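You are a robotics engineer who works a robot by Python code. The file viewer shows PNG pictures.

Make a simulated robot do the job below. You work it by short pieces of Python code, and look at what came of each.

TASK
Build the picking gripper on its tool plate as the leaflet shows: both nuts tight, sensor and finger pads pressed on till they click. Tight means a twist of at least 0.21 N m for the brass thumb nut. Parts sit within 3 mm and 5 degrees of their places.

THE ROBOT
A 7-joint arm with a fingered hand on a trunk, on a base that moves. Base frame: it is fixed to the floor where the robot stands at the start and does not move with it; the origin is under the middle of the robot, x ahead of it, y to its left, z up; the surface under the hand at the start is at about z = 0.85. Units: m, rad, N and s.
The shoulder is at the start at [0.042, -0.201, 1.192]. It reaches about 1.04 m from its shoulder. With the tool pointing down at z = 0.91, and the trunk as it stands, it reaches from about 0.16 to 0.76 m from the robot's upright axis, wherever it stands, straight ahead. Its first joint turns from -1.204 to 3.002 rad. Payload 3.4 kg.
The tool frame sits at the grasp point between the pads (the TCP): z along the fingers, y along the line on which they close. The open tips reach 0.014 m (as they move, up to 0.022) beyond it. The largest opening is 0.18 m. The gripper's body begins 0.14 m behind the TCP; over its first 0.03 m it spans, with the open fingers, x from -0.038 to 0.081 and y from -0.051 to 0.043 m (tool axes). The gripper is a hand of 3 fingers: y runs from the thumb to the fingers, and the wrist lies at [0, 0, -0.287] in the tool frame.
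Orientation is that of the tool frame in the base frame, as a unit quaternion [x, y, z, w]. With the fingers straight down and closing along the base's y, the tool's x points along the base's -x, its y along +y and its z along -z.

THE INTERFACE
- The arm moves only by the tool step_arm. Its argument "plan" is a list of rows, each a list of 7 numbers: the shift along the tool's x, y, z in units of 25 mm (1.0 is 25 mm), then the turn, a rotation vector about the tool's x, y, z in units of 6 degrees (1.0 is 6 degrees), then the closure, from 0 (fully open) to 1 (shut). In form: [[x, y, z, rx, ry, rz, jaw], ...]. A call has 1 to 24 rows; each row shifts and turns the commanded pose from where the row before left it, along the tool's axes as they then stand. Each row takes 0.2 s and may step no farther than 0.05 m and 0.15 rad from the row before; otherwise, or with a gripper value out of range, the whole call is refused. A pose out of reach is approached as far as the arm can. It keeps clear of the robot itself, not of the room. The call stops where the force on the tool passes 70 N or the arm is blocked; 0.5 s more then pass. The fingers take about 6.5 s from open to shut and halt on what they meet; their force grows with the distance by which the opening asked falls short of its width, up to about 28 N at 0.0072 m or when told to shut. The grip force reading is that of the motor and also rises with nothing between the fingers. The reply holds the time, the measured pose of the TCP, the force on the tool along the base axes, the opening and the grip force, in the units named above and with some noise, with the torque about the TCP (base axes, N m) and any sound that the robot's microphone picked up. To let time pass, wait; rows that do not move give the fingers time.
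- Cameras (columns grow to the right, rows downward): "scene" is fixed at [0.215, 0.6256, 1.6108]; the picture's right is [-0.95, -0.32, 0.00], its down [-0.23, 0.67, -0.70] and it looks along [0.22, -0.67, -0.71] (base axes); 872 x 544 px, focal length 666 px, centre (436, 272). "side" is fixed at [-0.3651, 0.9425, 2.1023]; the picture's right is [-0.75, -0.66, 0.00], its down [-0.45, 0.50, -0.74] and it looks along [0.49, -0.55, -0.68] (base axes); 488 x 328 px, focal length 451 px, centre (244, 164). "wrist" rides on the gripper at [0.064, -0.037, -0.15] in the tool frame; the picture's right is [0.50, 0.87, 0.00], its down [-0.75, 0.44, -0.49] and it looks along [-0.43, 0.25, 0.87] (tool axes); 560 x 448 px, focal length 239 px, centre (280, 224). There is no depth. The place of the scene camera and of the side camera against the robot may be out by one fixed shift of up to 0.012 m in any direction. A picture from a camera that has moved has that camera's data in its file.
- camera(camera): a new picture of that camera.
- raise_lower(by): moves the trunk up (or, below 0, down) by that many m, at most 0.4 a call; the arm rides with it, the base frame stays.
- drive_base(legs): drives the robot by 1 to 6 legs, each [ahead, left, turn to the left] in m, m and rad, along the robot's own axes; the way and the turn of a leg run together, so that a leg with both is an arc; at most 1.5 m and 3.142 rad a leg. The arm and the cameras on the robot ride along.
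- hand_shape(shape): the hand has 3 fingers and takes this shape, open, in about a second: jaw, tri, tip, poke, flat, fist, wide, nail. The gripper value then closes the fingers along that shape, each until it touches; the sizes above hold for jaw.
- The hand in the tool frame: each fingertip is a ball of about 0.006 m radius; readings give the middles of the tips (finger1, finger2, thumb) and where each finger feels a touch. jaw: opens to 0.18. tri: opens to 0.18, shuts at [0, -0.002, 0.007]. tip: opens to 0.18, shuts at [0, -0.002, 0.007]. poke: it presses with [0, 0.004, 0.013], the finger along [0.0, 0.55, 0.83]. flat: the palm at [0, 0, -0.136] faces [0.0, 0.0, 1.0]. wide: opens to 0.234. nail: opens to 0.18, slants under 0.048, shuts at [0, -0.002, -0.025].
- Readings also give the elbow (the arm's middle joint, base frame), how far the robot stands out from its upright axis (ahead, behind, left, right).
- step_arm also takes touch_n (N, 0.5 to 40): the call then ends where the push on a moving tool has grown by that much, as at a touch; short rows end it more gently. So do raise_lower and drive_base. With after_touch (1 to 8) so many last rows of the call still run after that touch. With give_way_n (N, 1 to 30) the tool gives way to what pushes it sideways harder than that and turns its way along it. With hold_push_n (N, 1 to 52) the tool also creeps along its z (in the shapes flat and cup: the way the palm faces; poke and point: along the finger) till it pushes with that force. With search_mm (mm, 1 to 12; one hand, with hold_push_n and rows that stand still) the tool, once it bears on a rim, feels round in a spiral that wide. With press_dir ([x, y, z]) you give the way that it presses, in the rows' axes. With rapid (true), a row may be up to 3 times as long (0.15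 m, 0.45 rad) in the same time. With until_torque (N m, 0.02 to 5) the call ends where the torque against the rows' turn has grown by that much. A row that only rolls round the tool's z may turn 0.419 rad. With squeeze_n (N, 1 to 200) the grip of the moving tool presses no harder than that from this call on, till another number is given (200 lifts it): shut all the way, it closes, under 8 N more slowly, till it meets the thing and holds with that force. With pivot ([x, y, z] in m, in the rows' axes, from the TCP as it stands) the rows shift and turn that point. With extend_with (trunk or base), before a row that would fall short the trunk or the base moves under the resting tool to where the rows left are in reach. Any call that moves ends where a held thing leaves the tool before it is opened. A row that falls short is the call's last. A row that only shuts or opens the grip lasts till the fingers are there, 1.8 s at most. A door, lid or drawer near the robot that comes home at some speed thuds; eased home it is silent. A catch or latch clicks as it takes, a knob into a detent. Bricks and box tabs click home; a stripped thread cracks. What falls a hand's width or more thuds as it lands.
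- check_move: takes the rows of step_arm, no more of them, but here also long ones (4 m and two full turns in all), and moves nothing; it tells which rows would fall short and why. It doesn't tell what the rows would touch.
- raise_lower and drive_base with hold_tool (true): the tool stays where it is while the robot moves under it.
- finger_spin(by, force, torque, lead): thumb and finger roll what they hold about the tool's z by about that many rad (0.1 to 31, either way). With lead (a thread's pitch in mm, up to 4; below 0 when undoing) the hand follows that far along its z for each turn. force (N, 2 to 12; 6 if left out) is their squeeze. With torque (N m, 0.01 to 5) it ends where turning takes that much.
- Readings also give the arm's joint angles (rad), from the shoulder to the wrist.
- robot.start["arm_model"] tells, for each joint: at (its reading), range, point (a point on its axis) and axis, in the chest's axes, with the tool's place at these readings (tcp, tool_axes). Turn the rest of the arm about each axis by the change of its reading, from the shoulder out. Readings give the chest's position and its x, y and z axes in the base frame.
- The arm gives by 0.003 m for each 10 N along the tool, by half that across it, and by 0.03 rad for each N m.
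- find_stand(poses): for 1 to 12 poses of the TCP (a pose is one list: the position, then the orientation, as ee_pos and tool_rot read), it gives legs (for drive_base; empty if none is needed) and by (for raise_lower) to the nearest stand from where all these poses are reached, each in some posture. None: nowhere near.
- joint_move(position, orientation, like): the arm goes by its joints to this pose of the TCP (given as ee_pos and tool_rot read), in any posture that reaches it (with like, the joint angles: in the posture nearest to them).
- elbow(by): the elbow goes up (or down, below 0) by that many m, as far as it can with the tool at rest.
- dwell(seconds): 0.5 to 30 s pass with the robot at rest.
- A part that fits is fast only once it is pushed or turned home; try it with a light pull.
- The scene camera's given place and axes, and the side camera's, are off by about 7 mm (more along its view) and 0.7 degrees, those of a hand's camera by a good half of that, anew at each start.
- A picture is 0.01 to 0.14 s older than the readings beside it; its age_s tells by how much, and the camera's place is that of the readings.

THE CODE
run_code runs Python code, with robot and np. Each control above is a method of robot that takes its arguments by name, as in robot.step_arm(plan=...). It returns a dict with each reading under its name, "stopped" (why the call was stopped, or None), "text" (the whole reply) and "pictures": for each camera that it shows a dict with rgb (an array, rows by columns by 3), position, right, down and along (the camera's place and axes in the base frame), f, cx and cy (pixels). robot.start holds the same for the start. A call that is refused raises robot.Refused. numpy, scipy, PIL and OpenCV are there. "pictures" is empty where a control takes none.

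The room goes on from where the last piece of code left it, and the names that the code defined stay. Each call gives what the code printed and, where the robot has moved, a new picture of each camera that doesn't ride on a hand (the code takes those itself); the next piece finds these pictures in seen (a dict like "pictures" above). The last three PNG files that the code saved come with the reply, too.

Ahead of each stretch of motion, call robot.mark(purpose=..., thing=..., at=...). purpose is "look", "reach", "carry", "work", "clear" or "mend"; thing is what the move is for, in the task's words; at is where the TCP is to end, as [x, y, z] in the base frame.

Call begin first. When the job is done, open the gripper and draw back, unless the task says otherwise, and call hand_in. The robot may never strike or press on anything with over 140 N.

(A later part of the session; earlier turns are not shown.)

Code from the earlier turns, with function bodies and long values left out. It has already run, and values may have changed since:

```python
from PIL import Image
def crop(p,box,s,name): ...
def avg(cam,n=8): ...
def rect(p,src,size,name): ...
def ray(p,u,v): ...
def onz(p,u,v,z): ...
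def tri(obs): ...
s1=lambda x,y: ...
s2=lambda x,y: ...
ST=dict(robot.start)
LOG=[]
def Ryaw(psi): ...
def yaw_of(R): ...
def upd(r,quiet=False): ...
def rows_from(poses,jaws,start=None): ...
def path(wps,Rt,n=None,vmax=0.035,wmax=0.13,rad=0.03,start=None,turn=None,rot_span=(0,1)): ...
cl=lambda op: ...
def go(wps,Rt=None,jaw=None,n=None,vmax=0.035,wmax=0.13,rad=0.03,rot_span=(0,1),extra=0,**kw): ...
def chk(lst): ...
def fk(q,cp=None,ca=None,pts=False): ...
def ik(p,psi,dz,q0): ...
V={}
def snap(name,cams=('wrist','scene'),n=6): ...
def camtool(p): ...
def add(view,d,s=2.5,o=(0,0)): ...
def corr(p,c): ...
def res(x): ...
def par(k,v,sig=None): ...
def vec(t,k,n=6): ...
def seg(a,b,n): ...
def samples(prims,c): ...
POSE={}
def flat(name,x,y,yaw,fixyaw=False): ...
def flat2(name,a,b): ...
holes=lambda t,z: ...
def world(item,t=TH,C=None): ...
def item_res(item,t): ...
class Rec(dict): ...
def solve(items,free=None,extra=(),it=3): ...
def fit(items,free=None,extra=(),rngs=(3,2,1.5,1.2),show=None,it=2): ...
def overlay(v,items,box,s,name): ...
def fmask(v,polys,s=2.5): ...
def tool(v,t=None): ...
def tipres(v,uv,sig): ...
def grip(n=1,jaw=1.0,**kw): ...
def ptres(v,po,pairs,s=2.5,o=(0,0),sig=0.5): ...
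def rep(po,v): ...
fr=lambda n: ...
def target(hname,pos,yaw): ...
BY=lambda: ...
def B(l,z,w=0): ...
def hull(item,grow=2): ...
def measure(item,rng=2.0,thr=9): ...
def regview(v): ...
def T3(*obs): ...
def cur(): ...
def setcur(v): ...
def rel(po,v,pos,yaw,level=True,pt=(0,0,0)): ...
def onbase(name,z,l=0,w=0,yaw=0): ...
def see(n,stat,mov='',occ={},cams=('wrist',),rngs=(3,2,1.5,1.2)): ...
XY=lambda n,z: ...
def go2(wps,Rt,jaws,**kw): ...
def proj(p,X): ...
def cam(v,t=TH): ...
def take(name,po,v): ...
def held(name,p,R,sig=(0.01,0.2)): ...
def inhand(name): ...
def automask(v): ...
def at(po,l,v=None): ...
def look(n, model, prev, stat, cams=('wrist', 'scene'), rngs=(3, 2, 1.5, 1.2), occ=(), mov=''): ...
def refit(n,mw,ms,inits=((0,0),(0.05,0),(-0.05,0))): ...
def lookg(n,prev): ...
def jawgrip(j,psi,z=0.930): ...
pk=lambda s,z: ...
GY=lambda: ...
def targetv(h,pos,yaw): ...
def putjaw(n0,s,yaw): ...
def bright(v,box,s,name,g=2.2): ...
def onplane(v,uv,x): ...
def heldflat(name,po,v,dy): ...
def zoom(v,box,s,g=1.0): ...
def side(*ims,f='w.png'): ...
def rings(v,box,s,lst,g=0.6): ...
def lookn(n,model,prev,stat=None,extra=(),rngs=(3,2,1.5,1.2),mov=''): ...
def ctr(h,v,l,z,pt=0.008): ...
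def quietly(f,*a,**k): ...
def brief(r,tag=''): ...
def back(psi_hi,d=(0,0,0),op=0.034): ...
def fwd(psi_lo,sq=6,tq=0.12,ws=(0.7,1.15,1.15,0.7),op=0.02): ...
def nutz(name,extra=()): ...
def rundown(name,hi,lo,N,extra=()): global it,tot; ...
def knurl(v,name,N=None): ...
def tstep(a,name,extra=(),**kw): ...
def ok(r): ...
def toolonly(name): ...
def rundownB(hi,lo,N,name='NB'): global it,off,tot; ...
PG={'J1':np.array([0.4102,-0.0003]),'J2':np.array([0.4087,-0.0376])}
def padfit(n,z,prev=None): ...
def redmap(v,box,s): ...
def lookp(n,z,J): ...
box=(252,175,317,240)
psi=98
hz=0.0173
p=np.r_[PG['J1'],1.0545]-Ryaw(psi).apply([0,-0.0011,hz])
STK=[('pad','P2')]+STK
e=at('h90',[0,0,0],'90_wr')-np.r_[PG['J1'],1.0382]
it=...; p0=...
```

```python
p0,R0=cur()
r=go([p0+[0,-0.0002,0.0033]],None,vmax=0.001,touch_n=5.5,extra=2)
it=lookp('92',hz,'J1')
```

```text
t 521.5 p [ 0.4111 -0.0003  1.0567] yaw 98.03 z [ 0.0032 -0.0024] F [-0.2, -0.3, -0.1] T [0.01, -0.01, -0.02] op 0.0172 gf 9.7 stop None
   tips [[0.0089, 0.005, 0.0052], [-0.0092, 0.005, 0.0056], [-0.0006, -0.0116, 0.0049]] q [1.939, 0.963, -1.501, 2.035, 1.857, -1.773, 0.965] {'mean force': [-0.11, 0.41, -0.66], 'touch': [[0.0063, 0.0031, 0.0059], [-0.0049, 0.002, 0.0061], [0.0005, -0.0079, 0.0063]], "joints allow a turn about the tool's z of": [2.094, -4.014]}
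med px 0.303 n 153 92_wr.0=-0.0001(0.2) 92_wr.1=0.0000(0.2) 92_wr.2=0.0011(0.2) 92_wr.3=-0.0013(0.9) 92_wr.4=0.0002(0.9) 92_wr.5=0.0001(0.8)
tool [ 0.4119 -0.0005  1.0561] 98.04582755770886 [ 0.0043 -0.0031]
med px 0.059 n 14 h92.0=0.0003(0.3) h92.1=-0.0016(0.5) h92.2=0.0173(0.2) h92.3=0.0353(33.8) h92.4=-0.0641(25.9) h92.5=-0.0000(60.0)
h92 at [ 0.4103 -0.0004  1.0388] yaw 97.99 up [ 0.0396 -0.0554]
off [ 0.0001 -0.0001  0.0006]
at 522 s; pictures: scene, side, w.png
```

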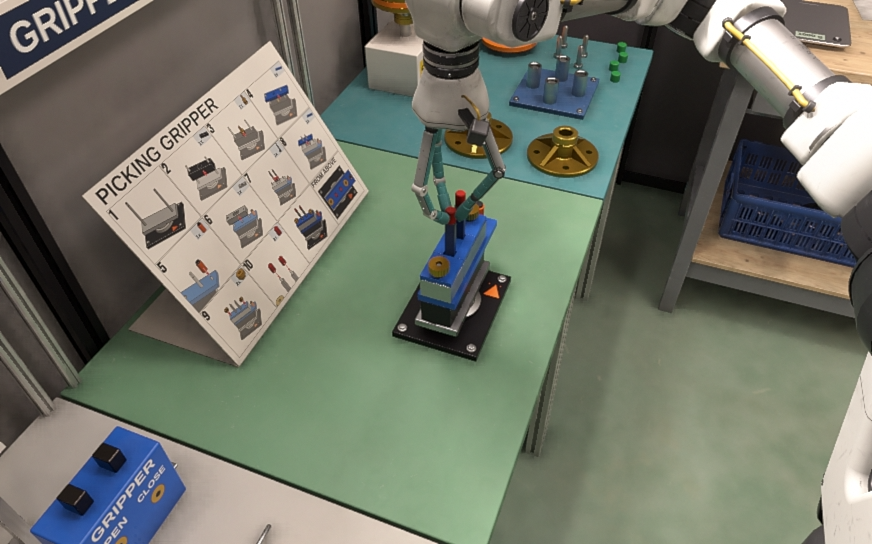

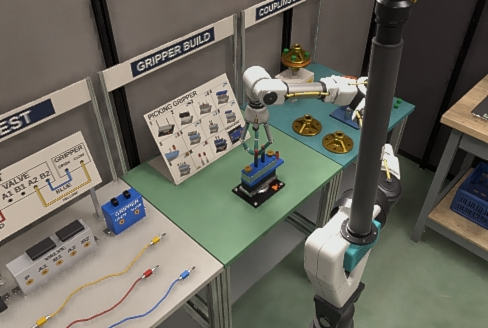

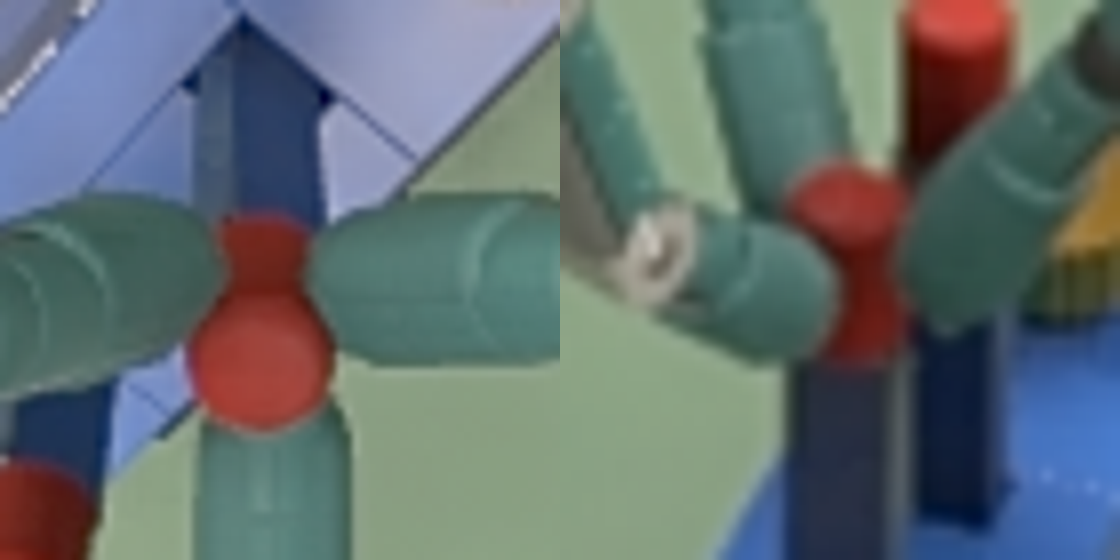

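```python
p0,R0=cur()
r=go([p0+[0,0,0.0019]],None,vmax=0.001,touch_n=3,extra=2)
it=lookp('93',hz,'J1')
```

```text
t 522.7 p [ 0.4111 -0.0005  1.0572] yaw 98.03 z [ 0.0043 -0.0015] F [0.7, -0.3, -1.1] T [0.01, 0.02, -0.01] op 0.0167 gf 10.1 stop stopped in row 4: the force on the tool changed by as much as was asked; the commanded pose now lies on the row's line, as far along as the tool got
   tips [[0.0089, 0.005, 0.0052], [-0.0092, 0.005, 0.0056], [-0.0006, -0.0116, 0.0049]] q [1.939, 0.963, -1.499, 2.037, 1.857, -1.775, 0.965] {'mean force': [-0.73, 0.65, -4.23], 'touch': [[0.0065, 0.0028, 0.0059], [-0.0054, 0.003, 0.0063], [-0.0005, -0.0083, 0.006]], "joints allow a turn about the tool's z of": [2.094, -4.014], 'stopped in row 4': "the force on the tool changed by as much as was asked; the commanded pose now lies on the row's line, as far along as the tool got"}
med px 0.292 n 153 93_wr.0=-0.0000(0.2) 93_wr.1=0.0000(0.2) 93_wr.2=0.0010(0.2) 93_wr.3=-0.0013(0.9) 93_wr.4=0.0001(0.9) 93_wr.5=0.0001(0.8)
tool [ 0.4119 -0.0007  1.0566] 98.03005362242943 [ 0.0052 -0.0028]
med px 0.163 n 16 h93.0=0.0002(0.3) h93.1=-0.0015(0.5) h93.2=0.0173(0.2) h93.3=0.0375(32.7) h93.4=-0.0348(24.5) h93.5=0.0000(60.0)
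h93 at [ 0.4105 -0.0007  1.0392] yaw 98.00 up [ 0.0367 -0.0264]
off [ 0.0003 -0.0004  0.001 ]
at 523 s; pictures: scene, side, w.png
```

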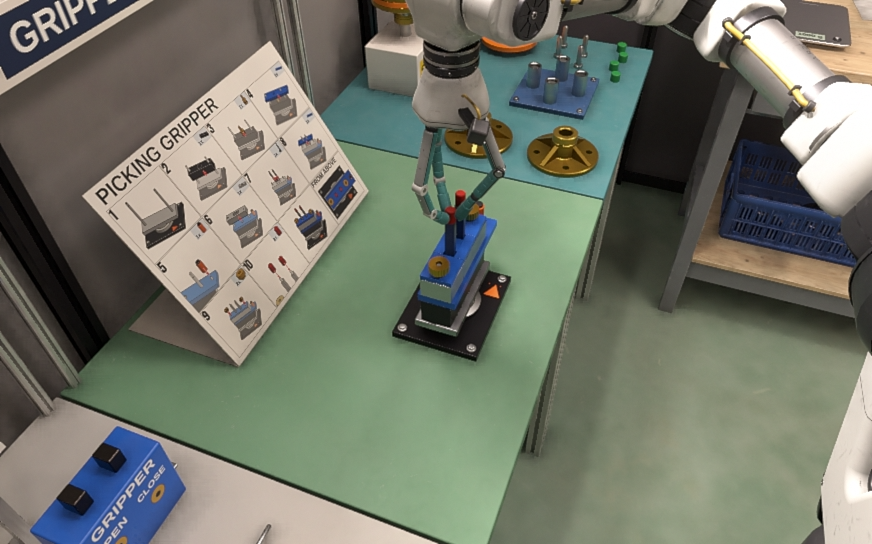

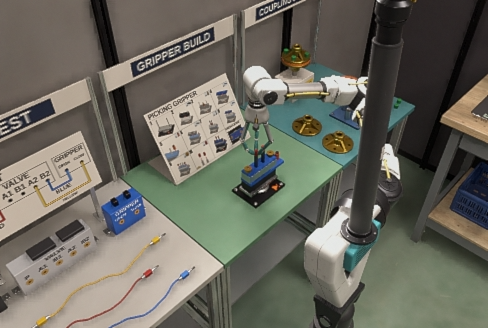

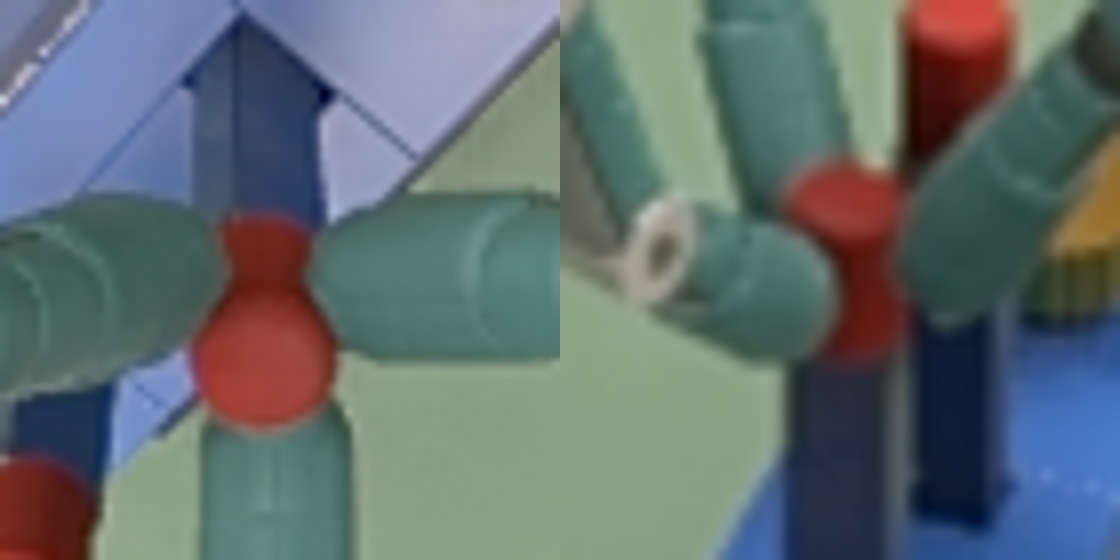

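```python
p0,R0=cur()
robot.mark(purpose='clear',thing='picking gripper',at=[0.39,0.0,1.17])
r=grip(1,cl(0.027))
p0,R0=cur()
r=go2([[p0[0],p0[1],1.115],[0.39,0.0,1.17]],None,lambda i,p: cl(0.027) if p[2]<1.09 else 0.0,vmax=0.015,rad=0.03)
r=grip(1,0.0) if r['opening']<0.15 else r
it=lookn('94',None,None)
crop(V['94_wr'],(140,60,420,300),4,'w.png'); crop(V['94_sc'],(385,175,525,365),5.5,'s.png')
```

```text
t 524.2 p [ 0.411  -0.0008  1.0569] yaw 98.06 z [ 0.0024 -0.0029] F [-0.1, -0.3, 0.2] T [0.0, -0.01, 0.02] op 0.0269 gf 0.2 stop None
   tips [[0.0169, 0.0093, 0.0064], [-0.0163, 0.0102, 0.0074], [0.0007, -0.0199, 0.0069]] q [1.939, 0.962, -1.499, 2.035, 1.857, -1.775, 0.965] {'mean force': [0.01, 0.03, -0.47], "joints allow a turn about the tool's z of": [2.094, -4.014]}
t 527.1 p [0.3897 0.0015 1.17  ] yaw 98.04 z [ 0.0034 -0.0028] F [0.8, -0.5, -0.1] T [0.01, 0.01, 0.03] op 0.1798 gf 0.1 stop None
   tips [[0.0841, 0.0479, 0.0082], [-0.0847, 0.0486, 0.0082], [0.0006, -0.0963, 0.0077]] q [2.274, 0.906, -1.621, 1.92, 2.093, -1.85, 0.937] {"joints allow a turn about the tool's z of": [2.443, -4.014]}
med px 0.194 n 203 94_wr.0=0.0002(0.3) 94_wr.1=-0.0006(0.3) 94_wr.2=0.0020(0.3) 94_wr.3=-0.0012(0.9) 94_wr.4=0.0002(0.9) 94_wr.5=-0.0003(0.9)
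tool [0.3905 0.001  1.1689] 98.06779278353116 [ 0.0046 -0.0039]
at 527 s; pictures: scene, side, w.png, s.png
```

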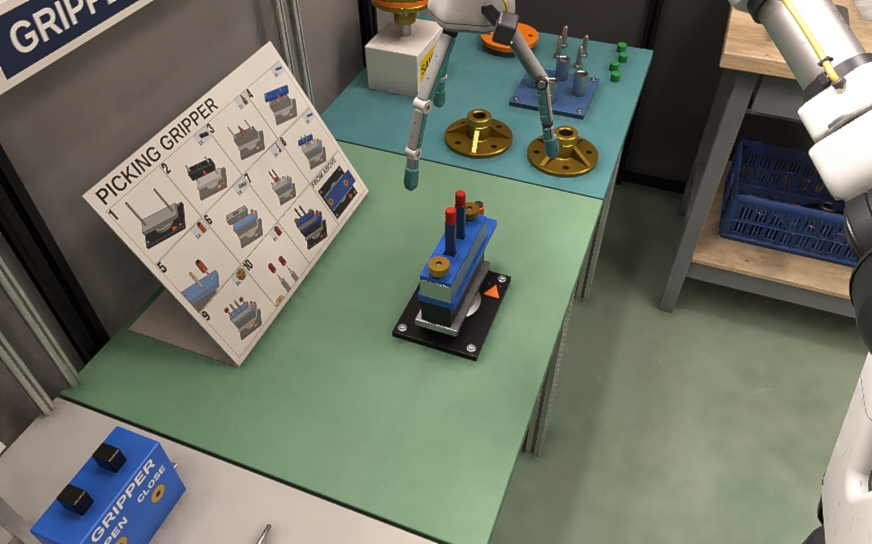

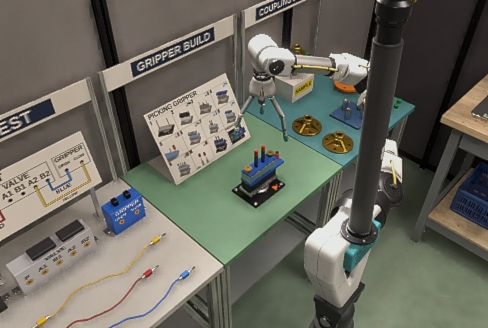

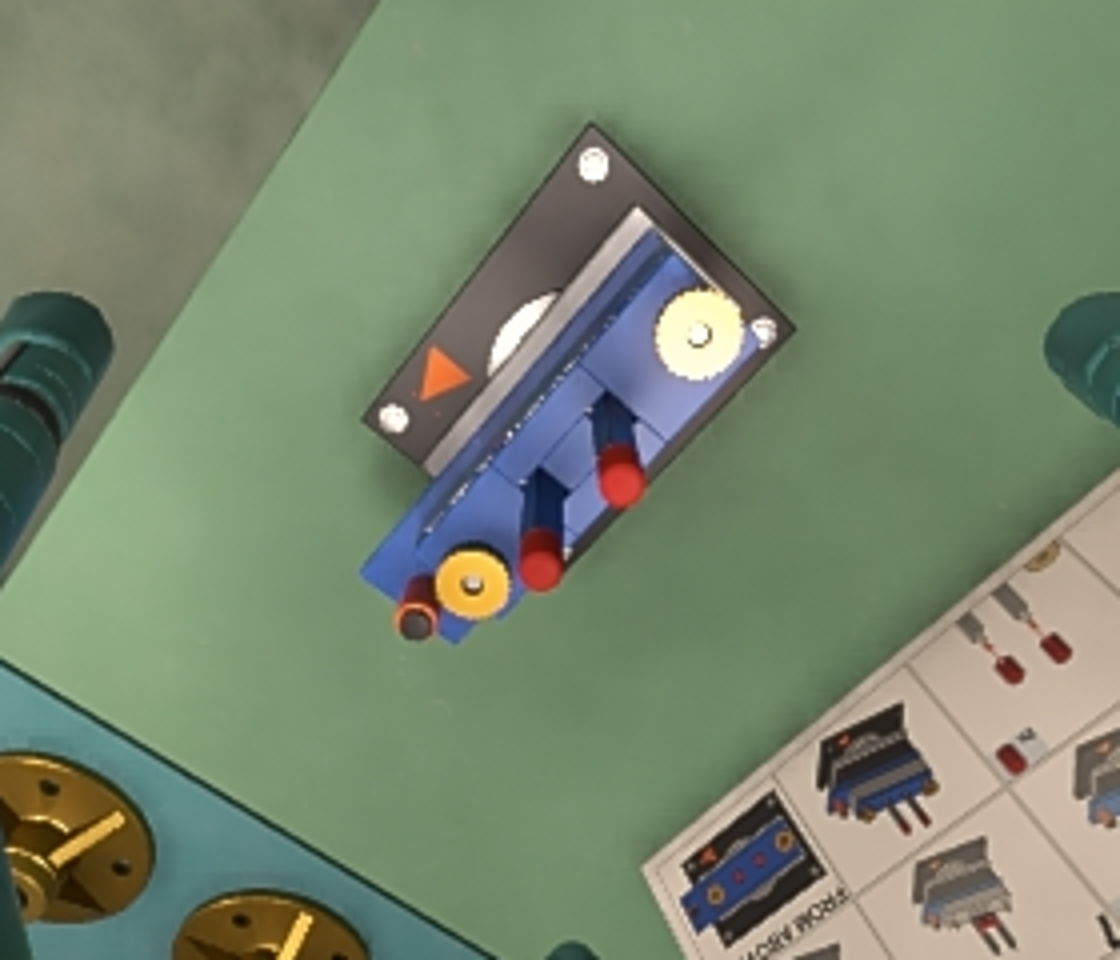

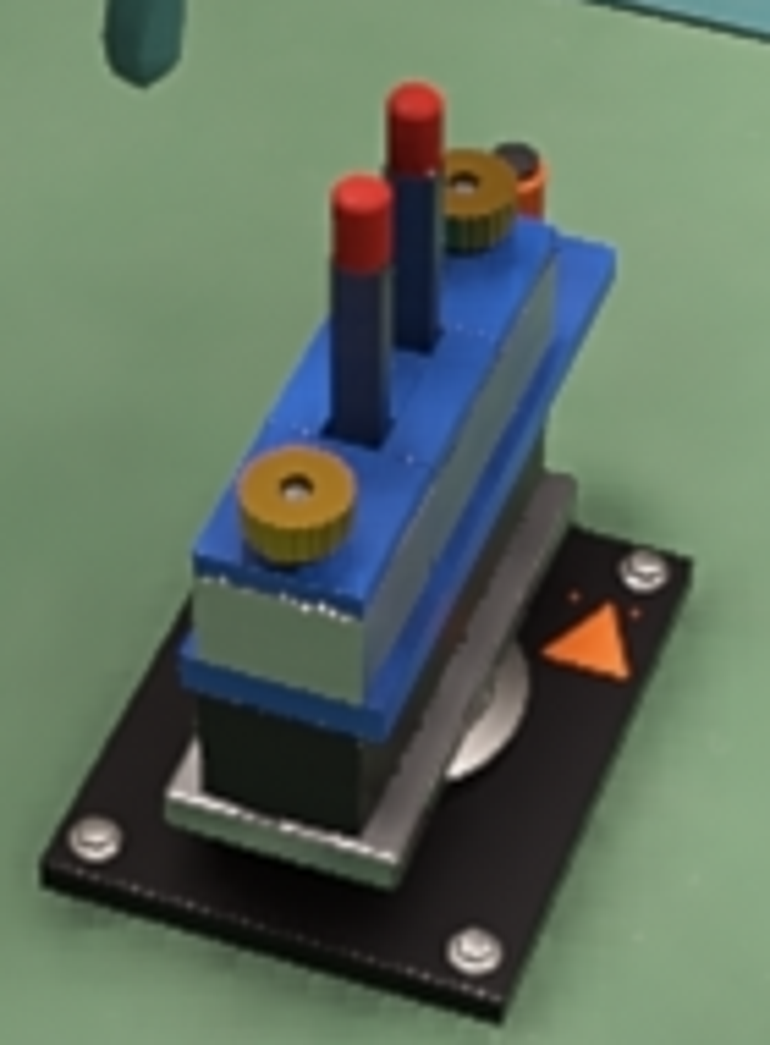

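```python
POSE['P1']=lambda t,v:(np.array([t['P1.x'],t['P1.y'],t['P1.z']]),np.eye(3)); 
for n,J in (('P1','J1'),('P2','J2')):
    par(n+'.x',PG[J][0],0.003); par(n+'.y',PG[J][1],0.003); par(n+'.z',1.0385,0.003)
its=[(v,'pad',n) for v in ('94_wr','94_sc') for n in ('P1','P2')]
fit(its,fr('P1 P2'),show=lambda k:True)
print('P1 off',at('P1',[0,0,0])-B(-0.0186,1.0385),'P2 off',at('P2',[0,0,0])-B(0.0186,1.0385))
for v in ['194_wr','82_wr','89_wr','93_wr','94_wr']: print(v,'A',knurl(v,'NA',24),'B',knurl(v,'NB',24))
for n in ['Blk','Lp','Gd','Cov','NA','NB']: rep(n,'94_wr')
print([(l['clock'],l['heard']) for l in LOG if 'heard' in l], max(np.linalg.norm(l['contact_force']) for l in LOG))
a=robot.start['pictures']['scene']['rgb']; b=V['94_sc']['rgb']
d=np.clip(np.abs(a.astype(int)-b.astype(int)).sum(2),0,255).astype(np.uint8)
Image.fromarray(np.vstack([a,np.dstack([d]*3)])).save('w.png')
side(zoom('80_wr',(345,25,505,175),4,0.8),zoom('93_wr',(190,190,290,290),6,0.8),f='s.png')
```

```text
med px 0.153 n 142 P1.x=0.4100(0.1) P1.y=-0.0000(0.2) P1.z=1.0403(0.3) P2.x=0.4081(0.1) P2.y=-0.0362(0.3) P2.z=1.0410(0.4)
P1 off [-0.0006  0.0003  0.0018] P2 off [-0.0006  0.0012  0.0025]
194_wr A (12.9, 4.1) B (14.0, 9.2)
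82_wr A (11.4, 0.6) B (14.0, 3.2)
89_wr A (14.6, 0.4) B (0.4, 1.9)
93_wr A (13.8, 0.6) B (0.2, 2.2)
94_wr A (0.7, 0.2) B (5.3, 0.4)
Blk at [ 0.4098 -0.0187  0.8923] yaw 266.67 up [ 0. -0.]
Lp at [ 0.4092 -0.0192  0.9332] yaw 267.04 up [ 0. -0.]
Gd at [ 0.4094 -0.0187  0.945 ] yaw 266.80 up [ 0. -0.]
Cov at [ 0.4095 -0.0189  0.9753] yaw 86.60 up [0. 0.]
NA at [ 0.4068 -0.0783  0.9834] yaw 267.06 up [ 0. -0.]
NB at [0.4126 0.0414 0.9832] yaw 267.06 up [ 0. -0.]
[(83.8, 'snap'), (502.0, 'snap'), (519.6, 'snap')] 30.797727188868986
at 527 s; pictures: w.png, s.png
```

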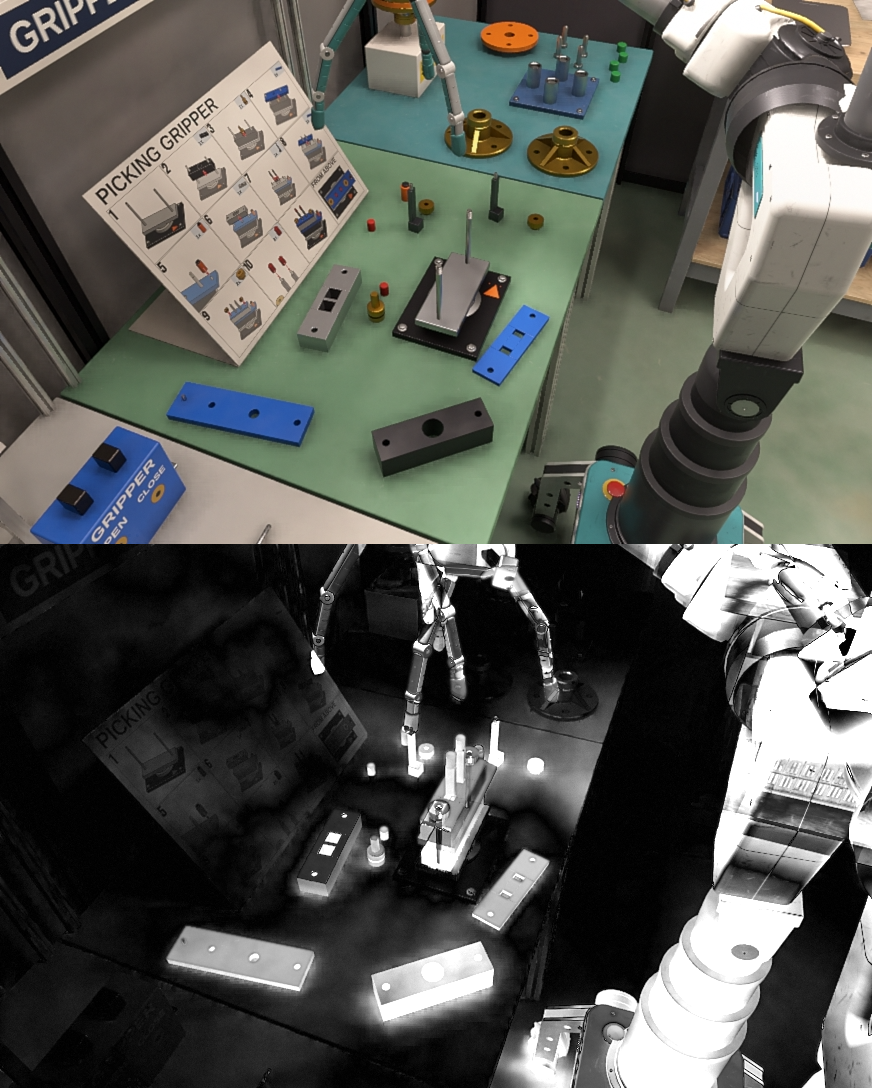

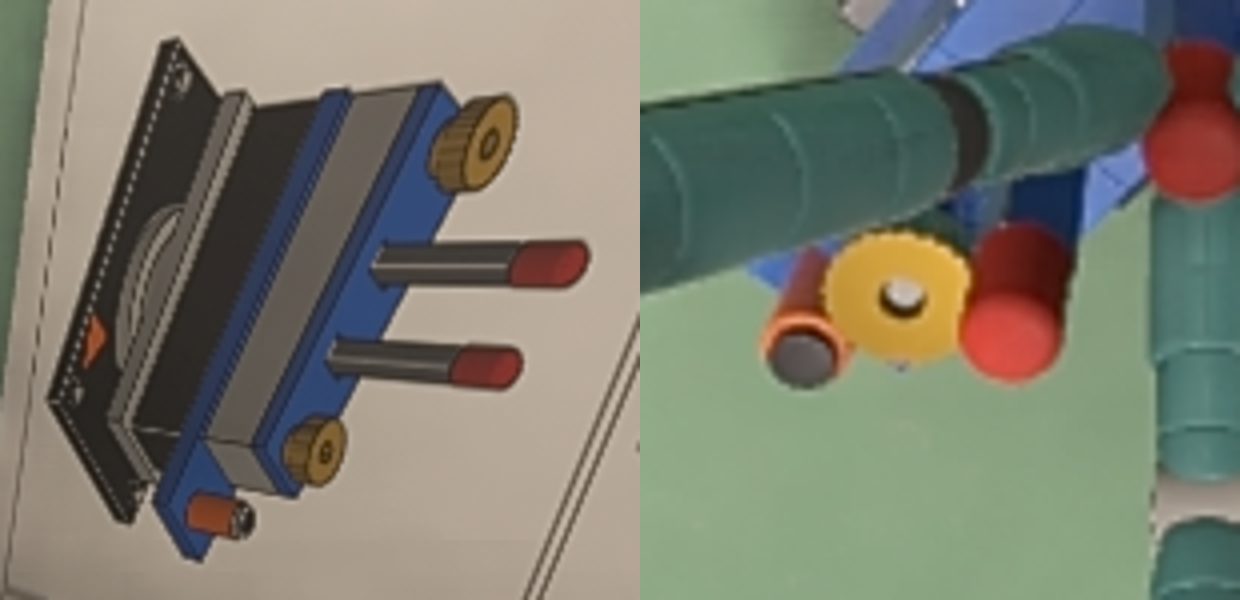

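```python
for n,J,vs in (('P1','J1',['94_wr']),('P2','J2',['94_wr','89_wr','93_wr'])):
    for v in vs+['94_sc']:
        par(n+'.x',PG[J][0],0.00003); par(n+'.y',PG[J][1],0.00003); par(n+'.z',1.0385,0.003)
        quietly(fit,[(v,'pad',n)],fr(n)); print(n,v,at(n,[0,0,0]))
p=avg('scene',24); p['st']=dict(ST); V['95_sc']=p; p=avg('side',24); p['st']=dict(ST); V['95_si']=p
box=(436,184,476,234)
side(zoom('194_sc',box,11,0.7),zoom('95_sc',box,11,0.7),zoom('95_si',(248,140,274,170),18,0.7))
```

```text
P1 94_wr [ 0.4102 -0.0003  1.0396]
P1 94_sc [ 0.4102 -0.0003  1.0398]
P2 94_wr [ 0.4087 -0.0376  1.0379]
P2 89_wr [ 0.4087 -0.0376  1.039 ]
P2 93_wr [ 0.4087 -0.0376  1.0392]
P2 94_sc [ 0.4087 -0.0376  1.0397]
at 527 s; pictures: w.png
```

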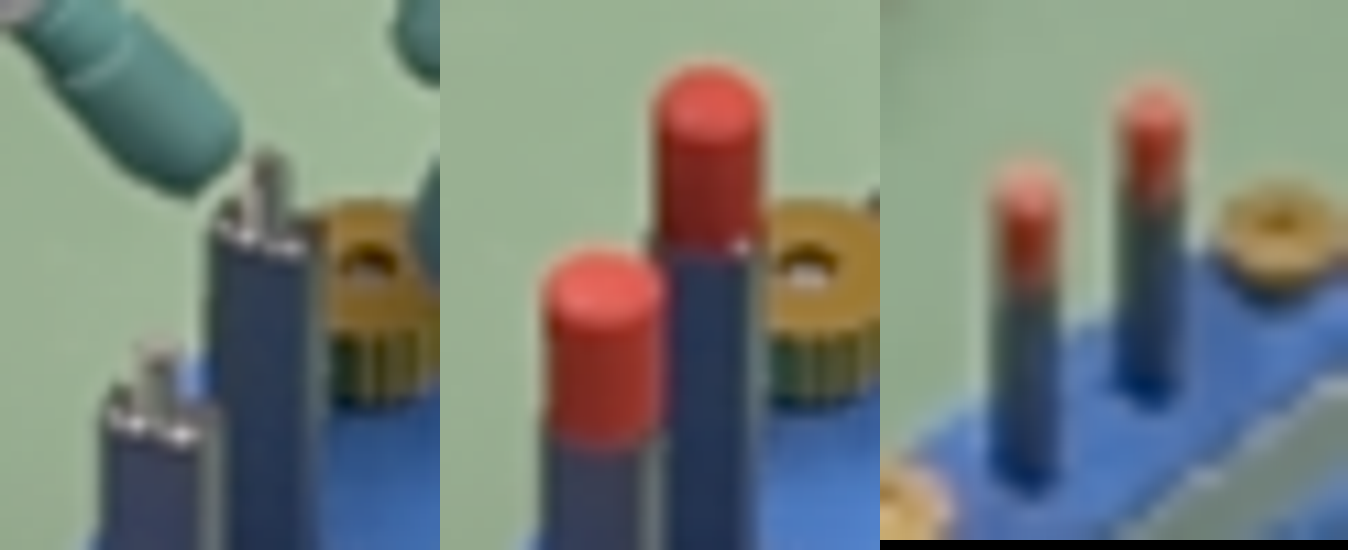

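Request:
hand_in()

```text
Handed in.
```

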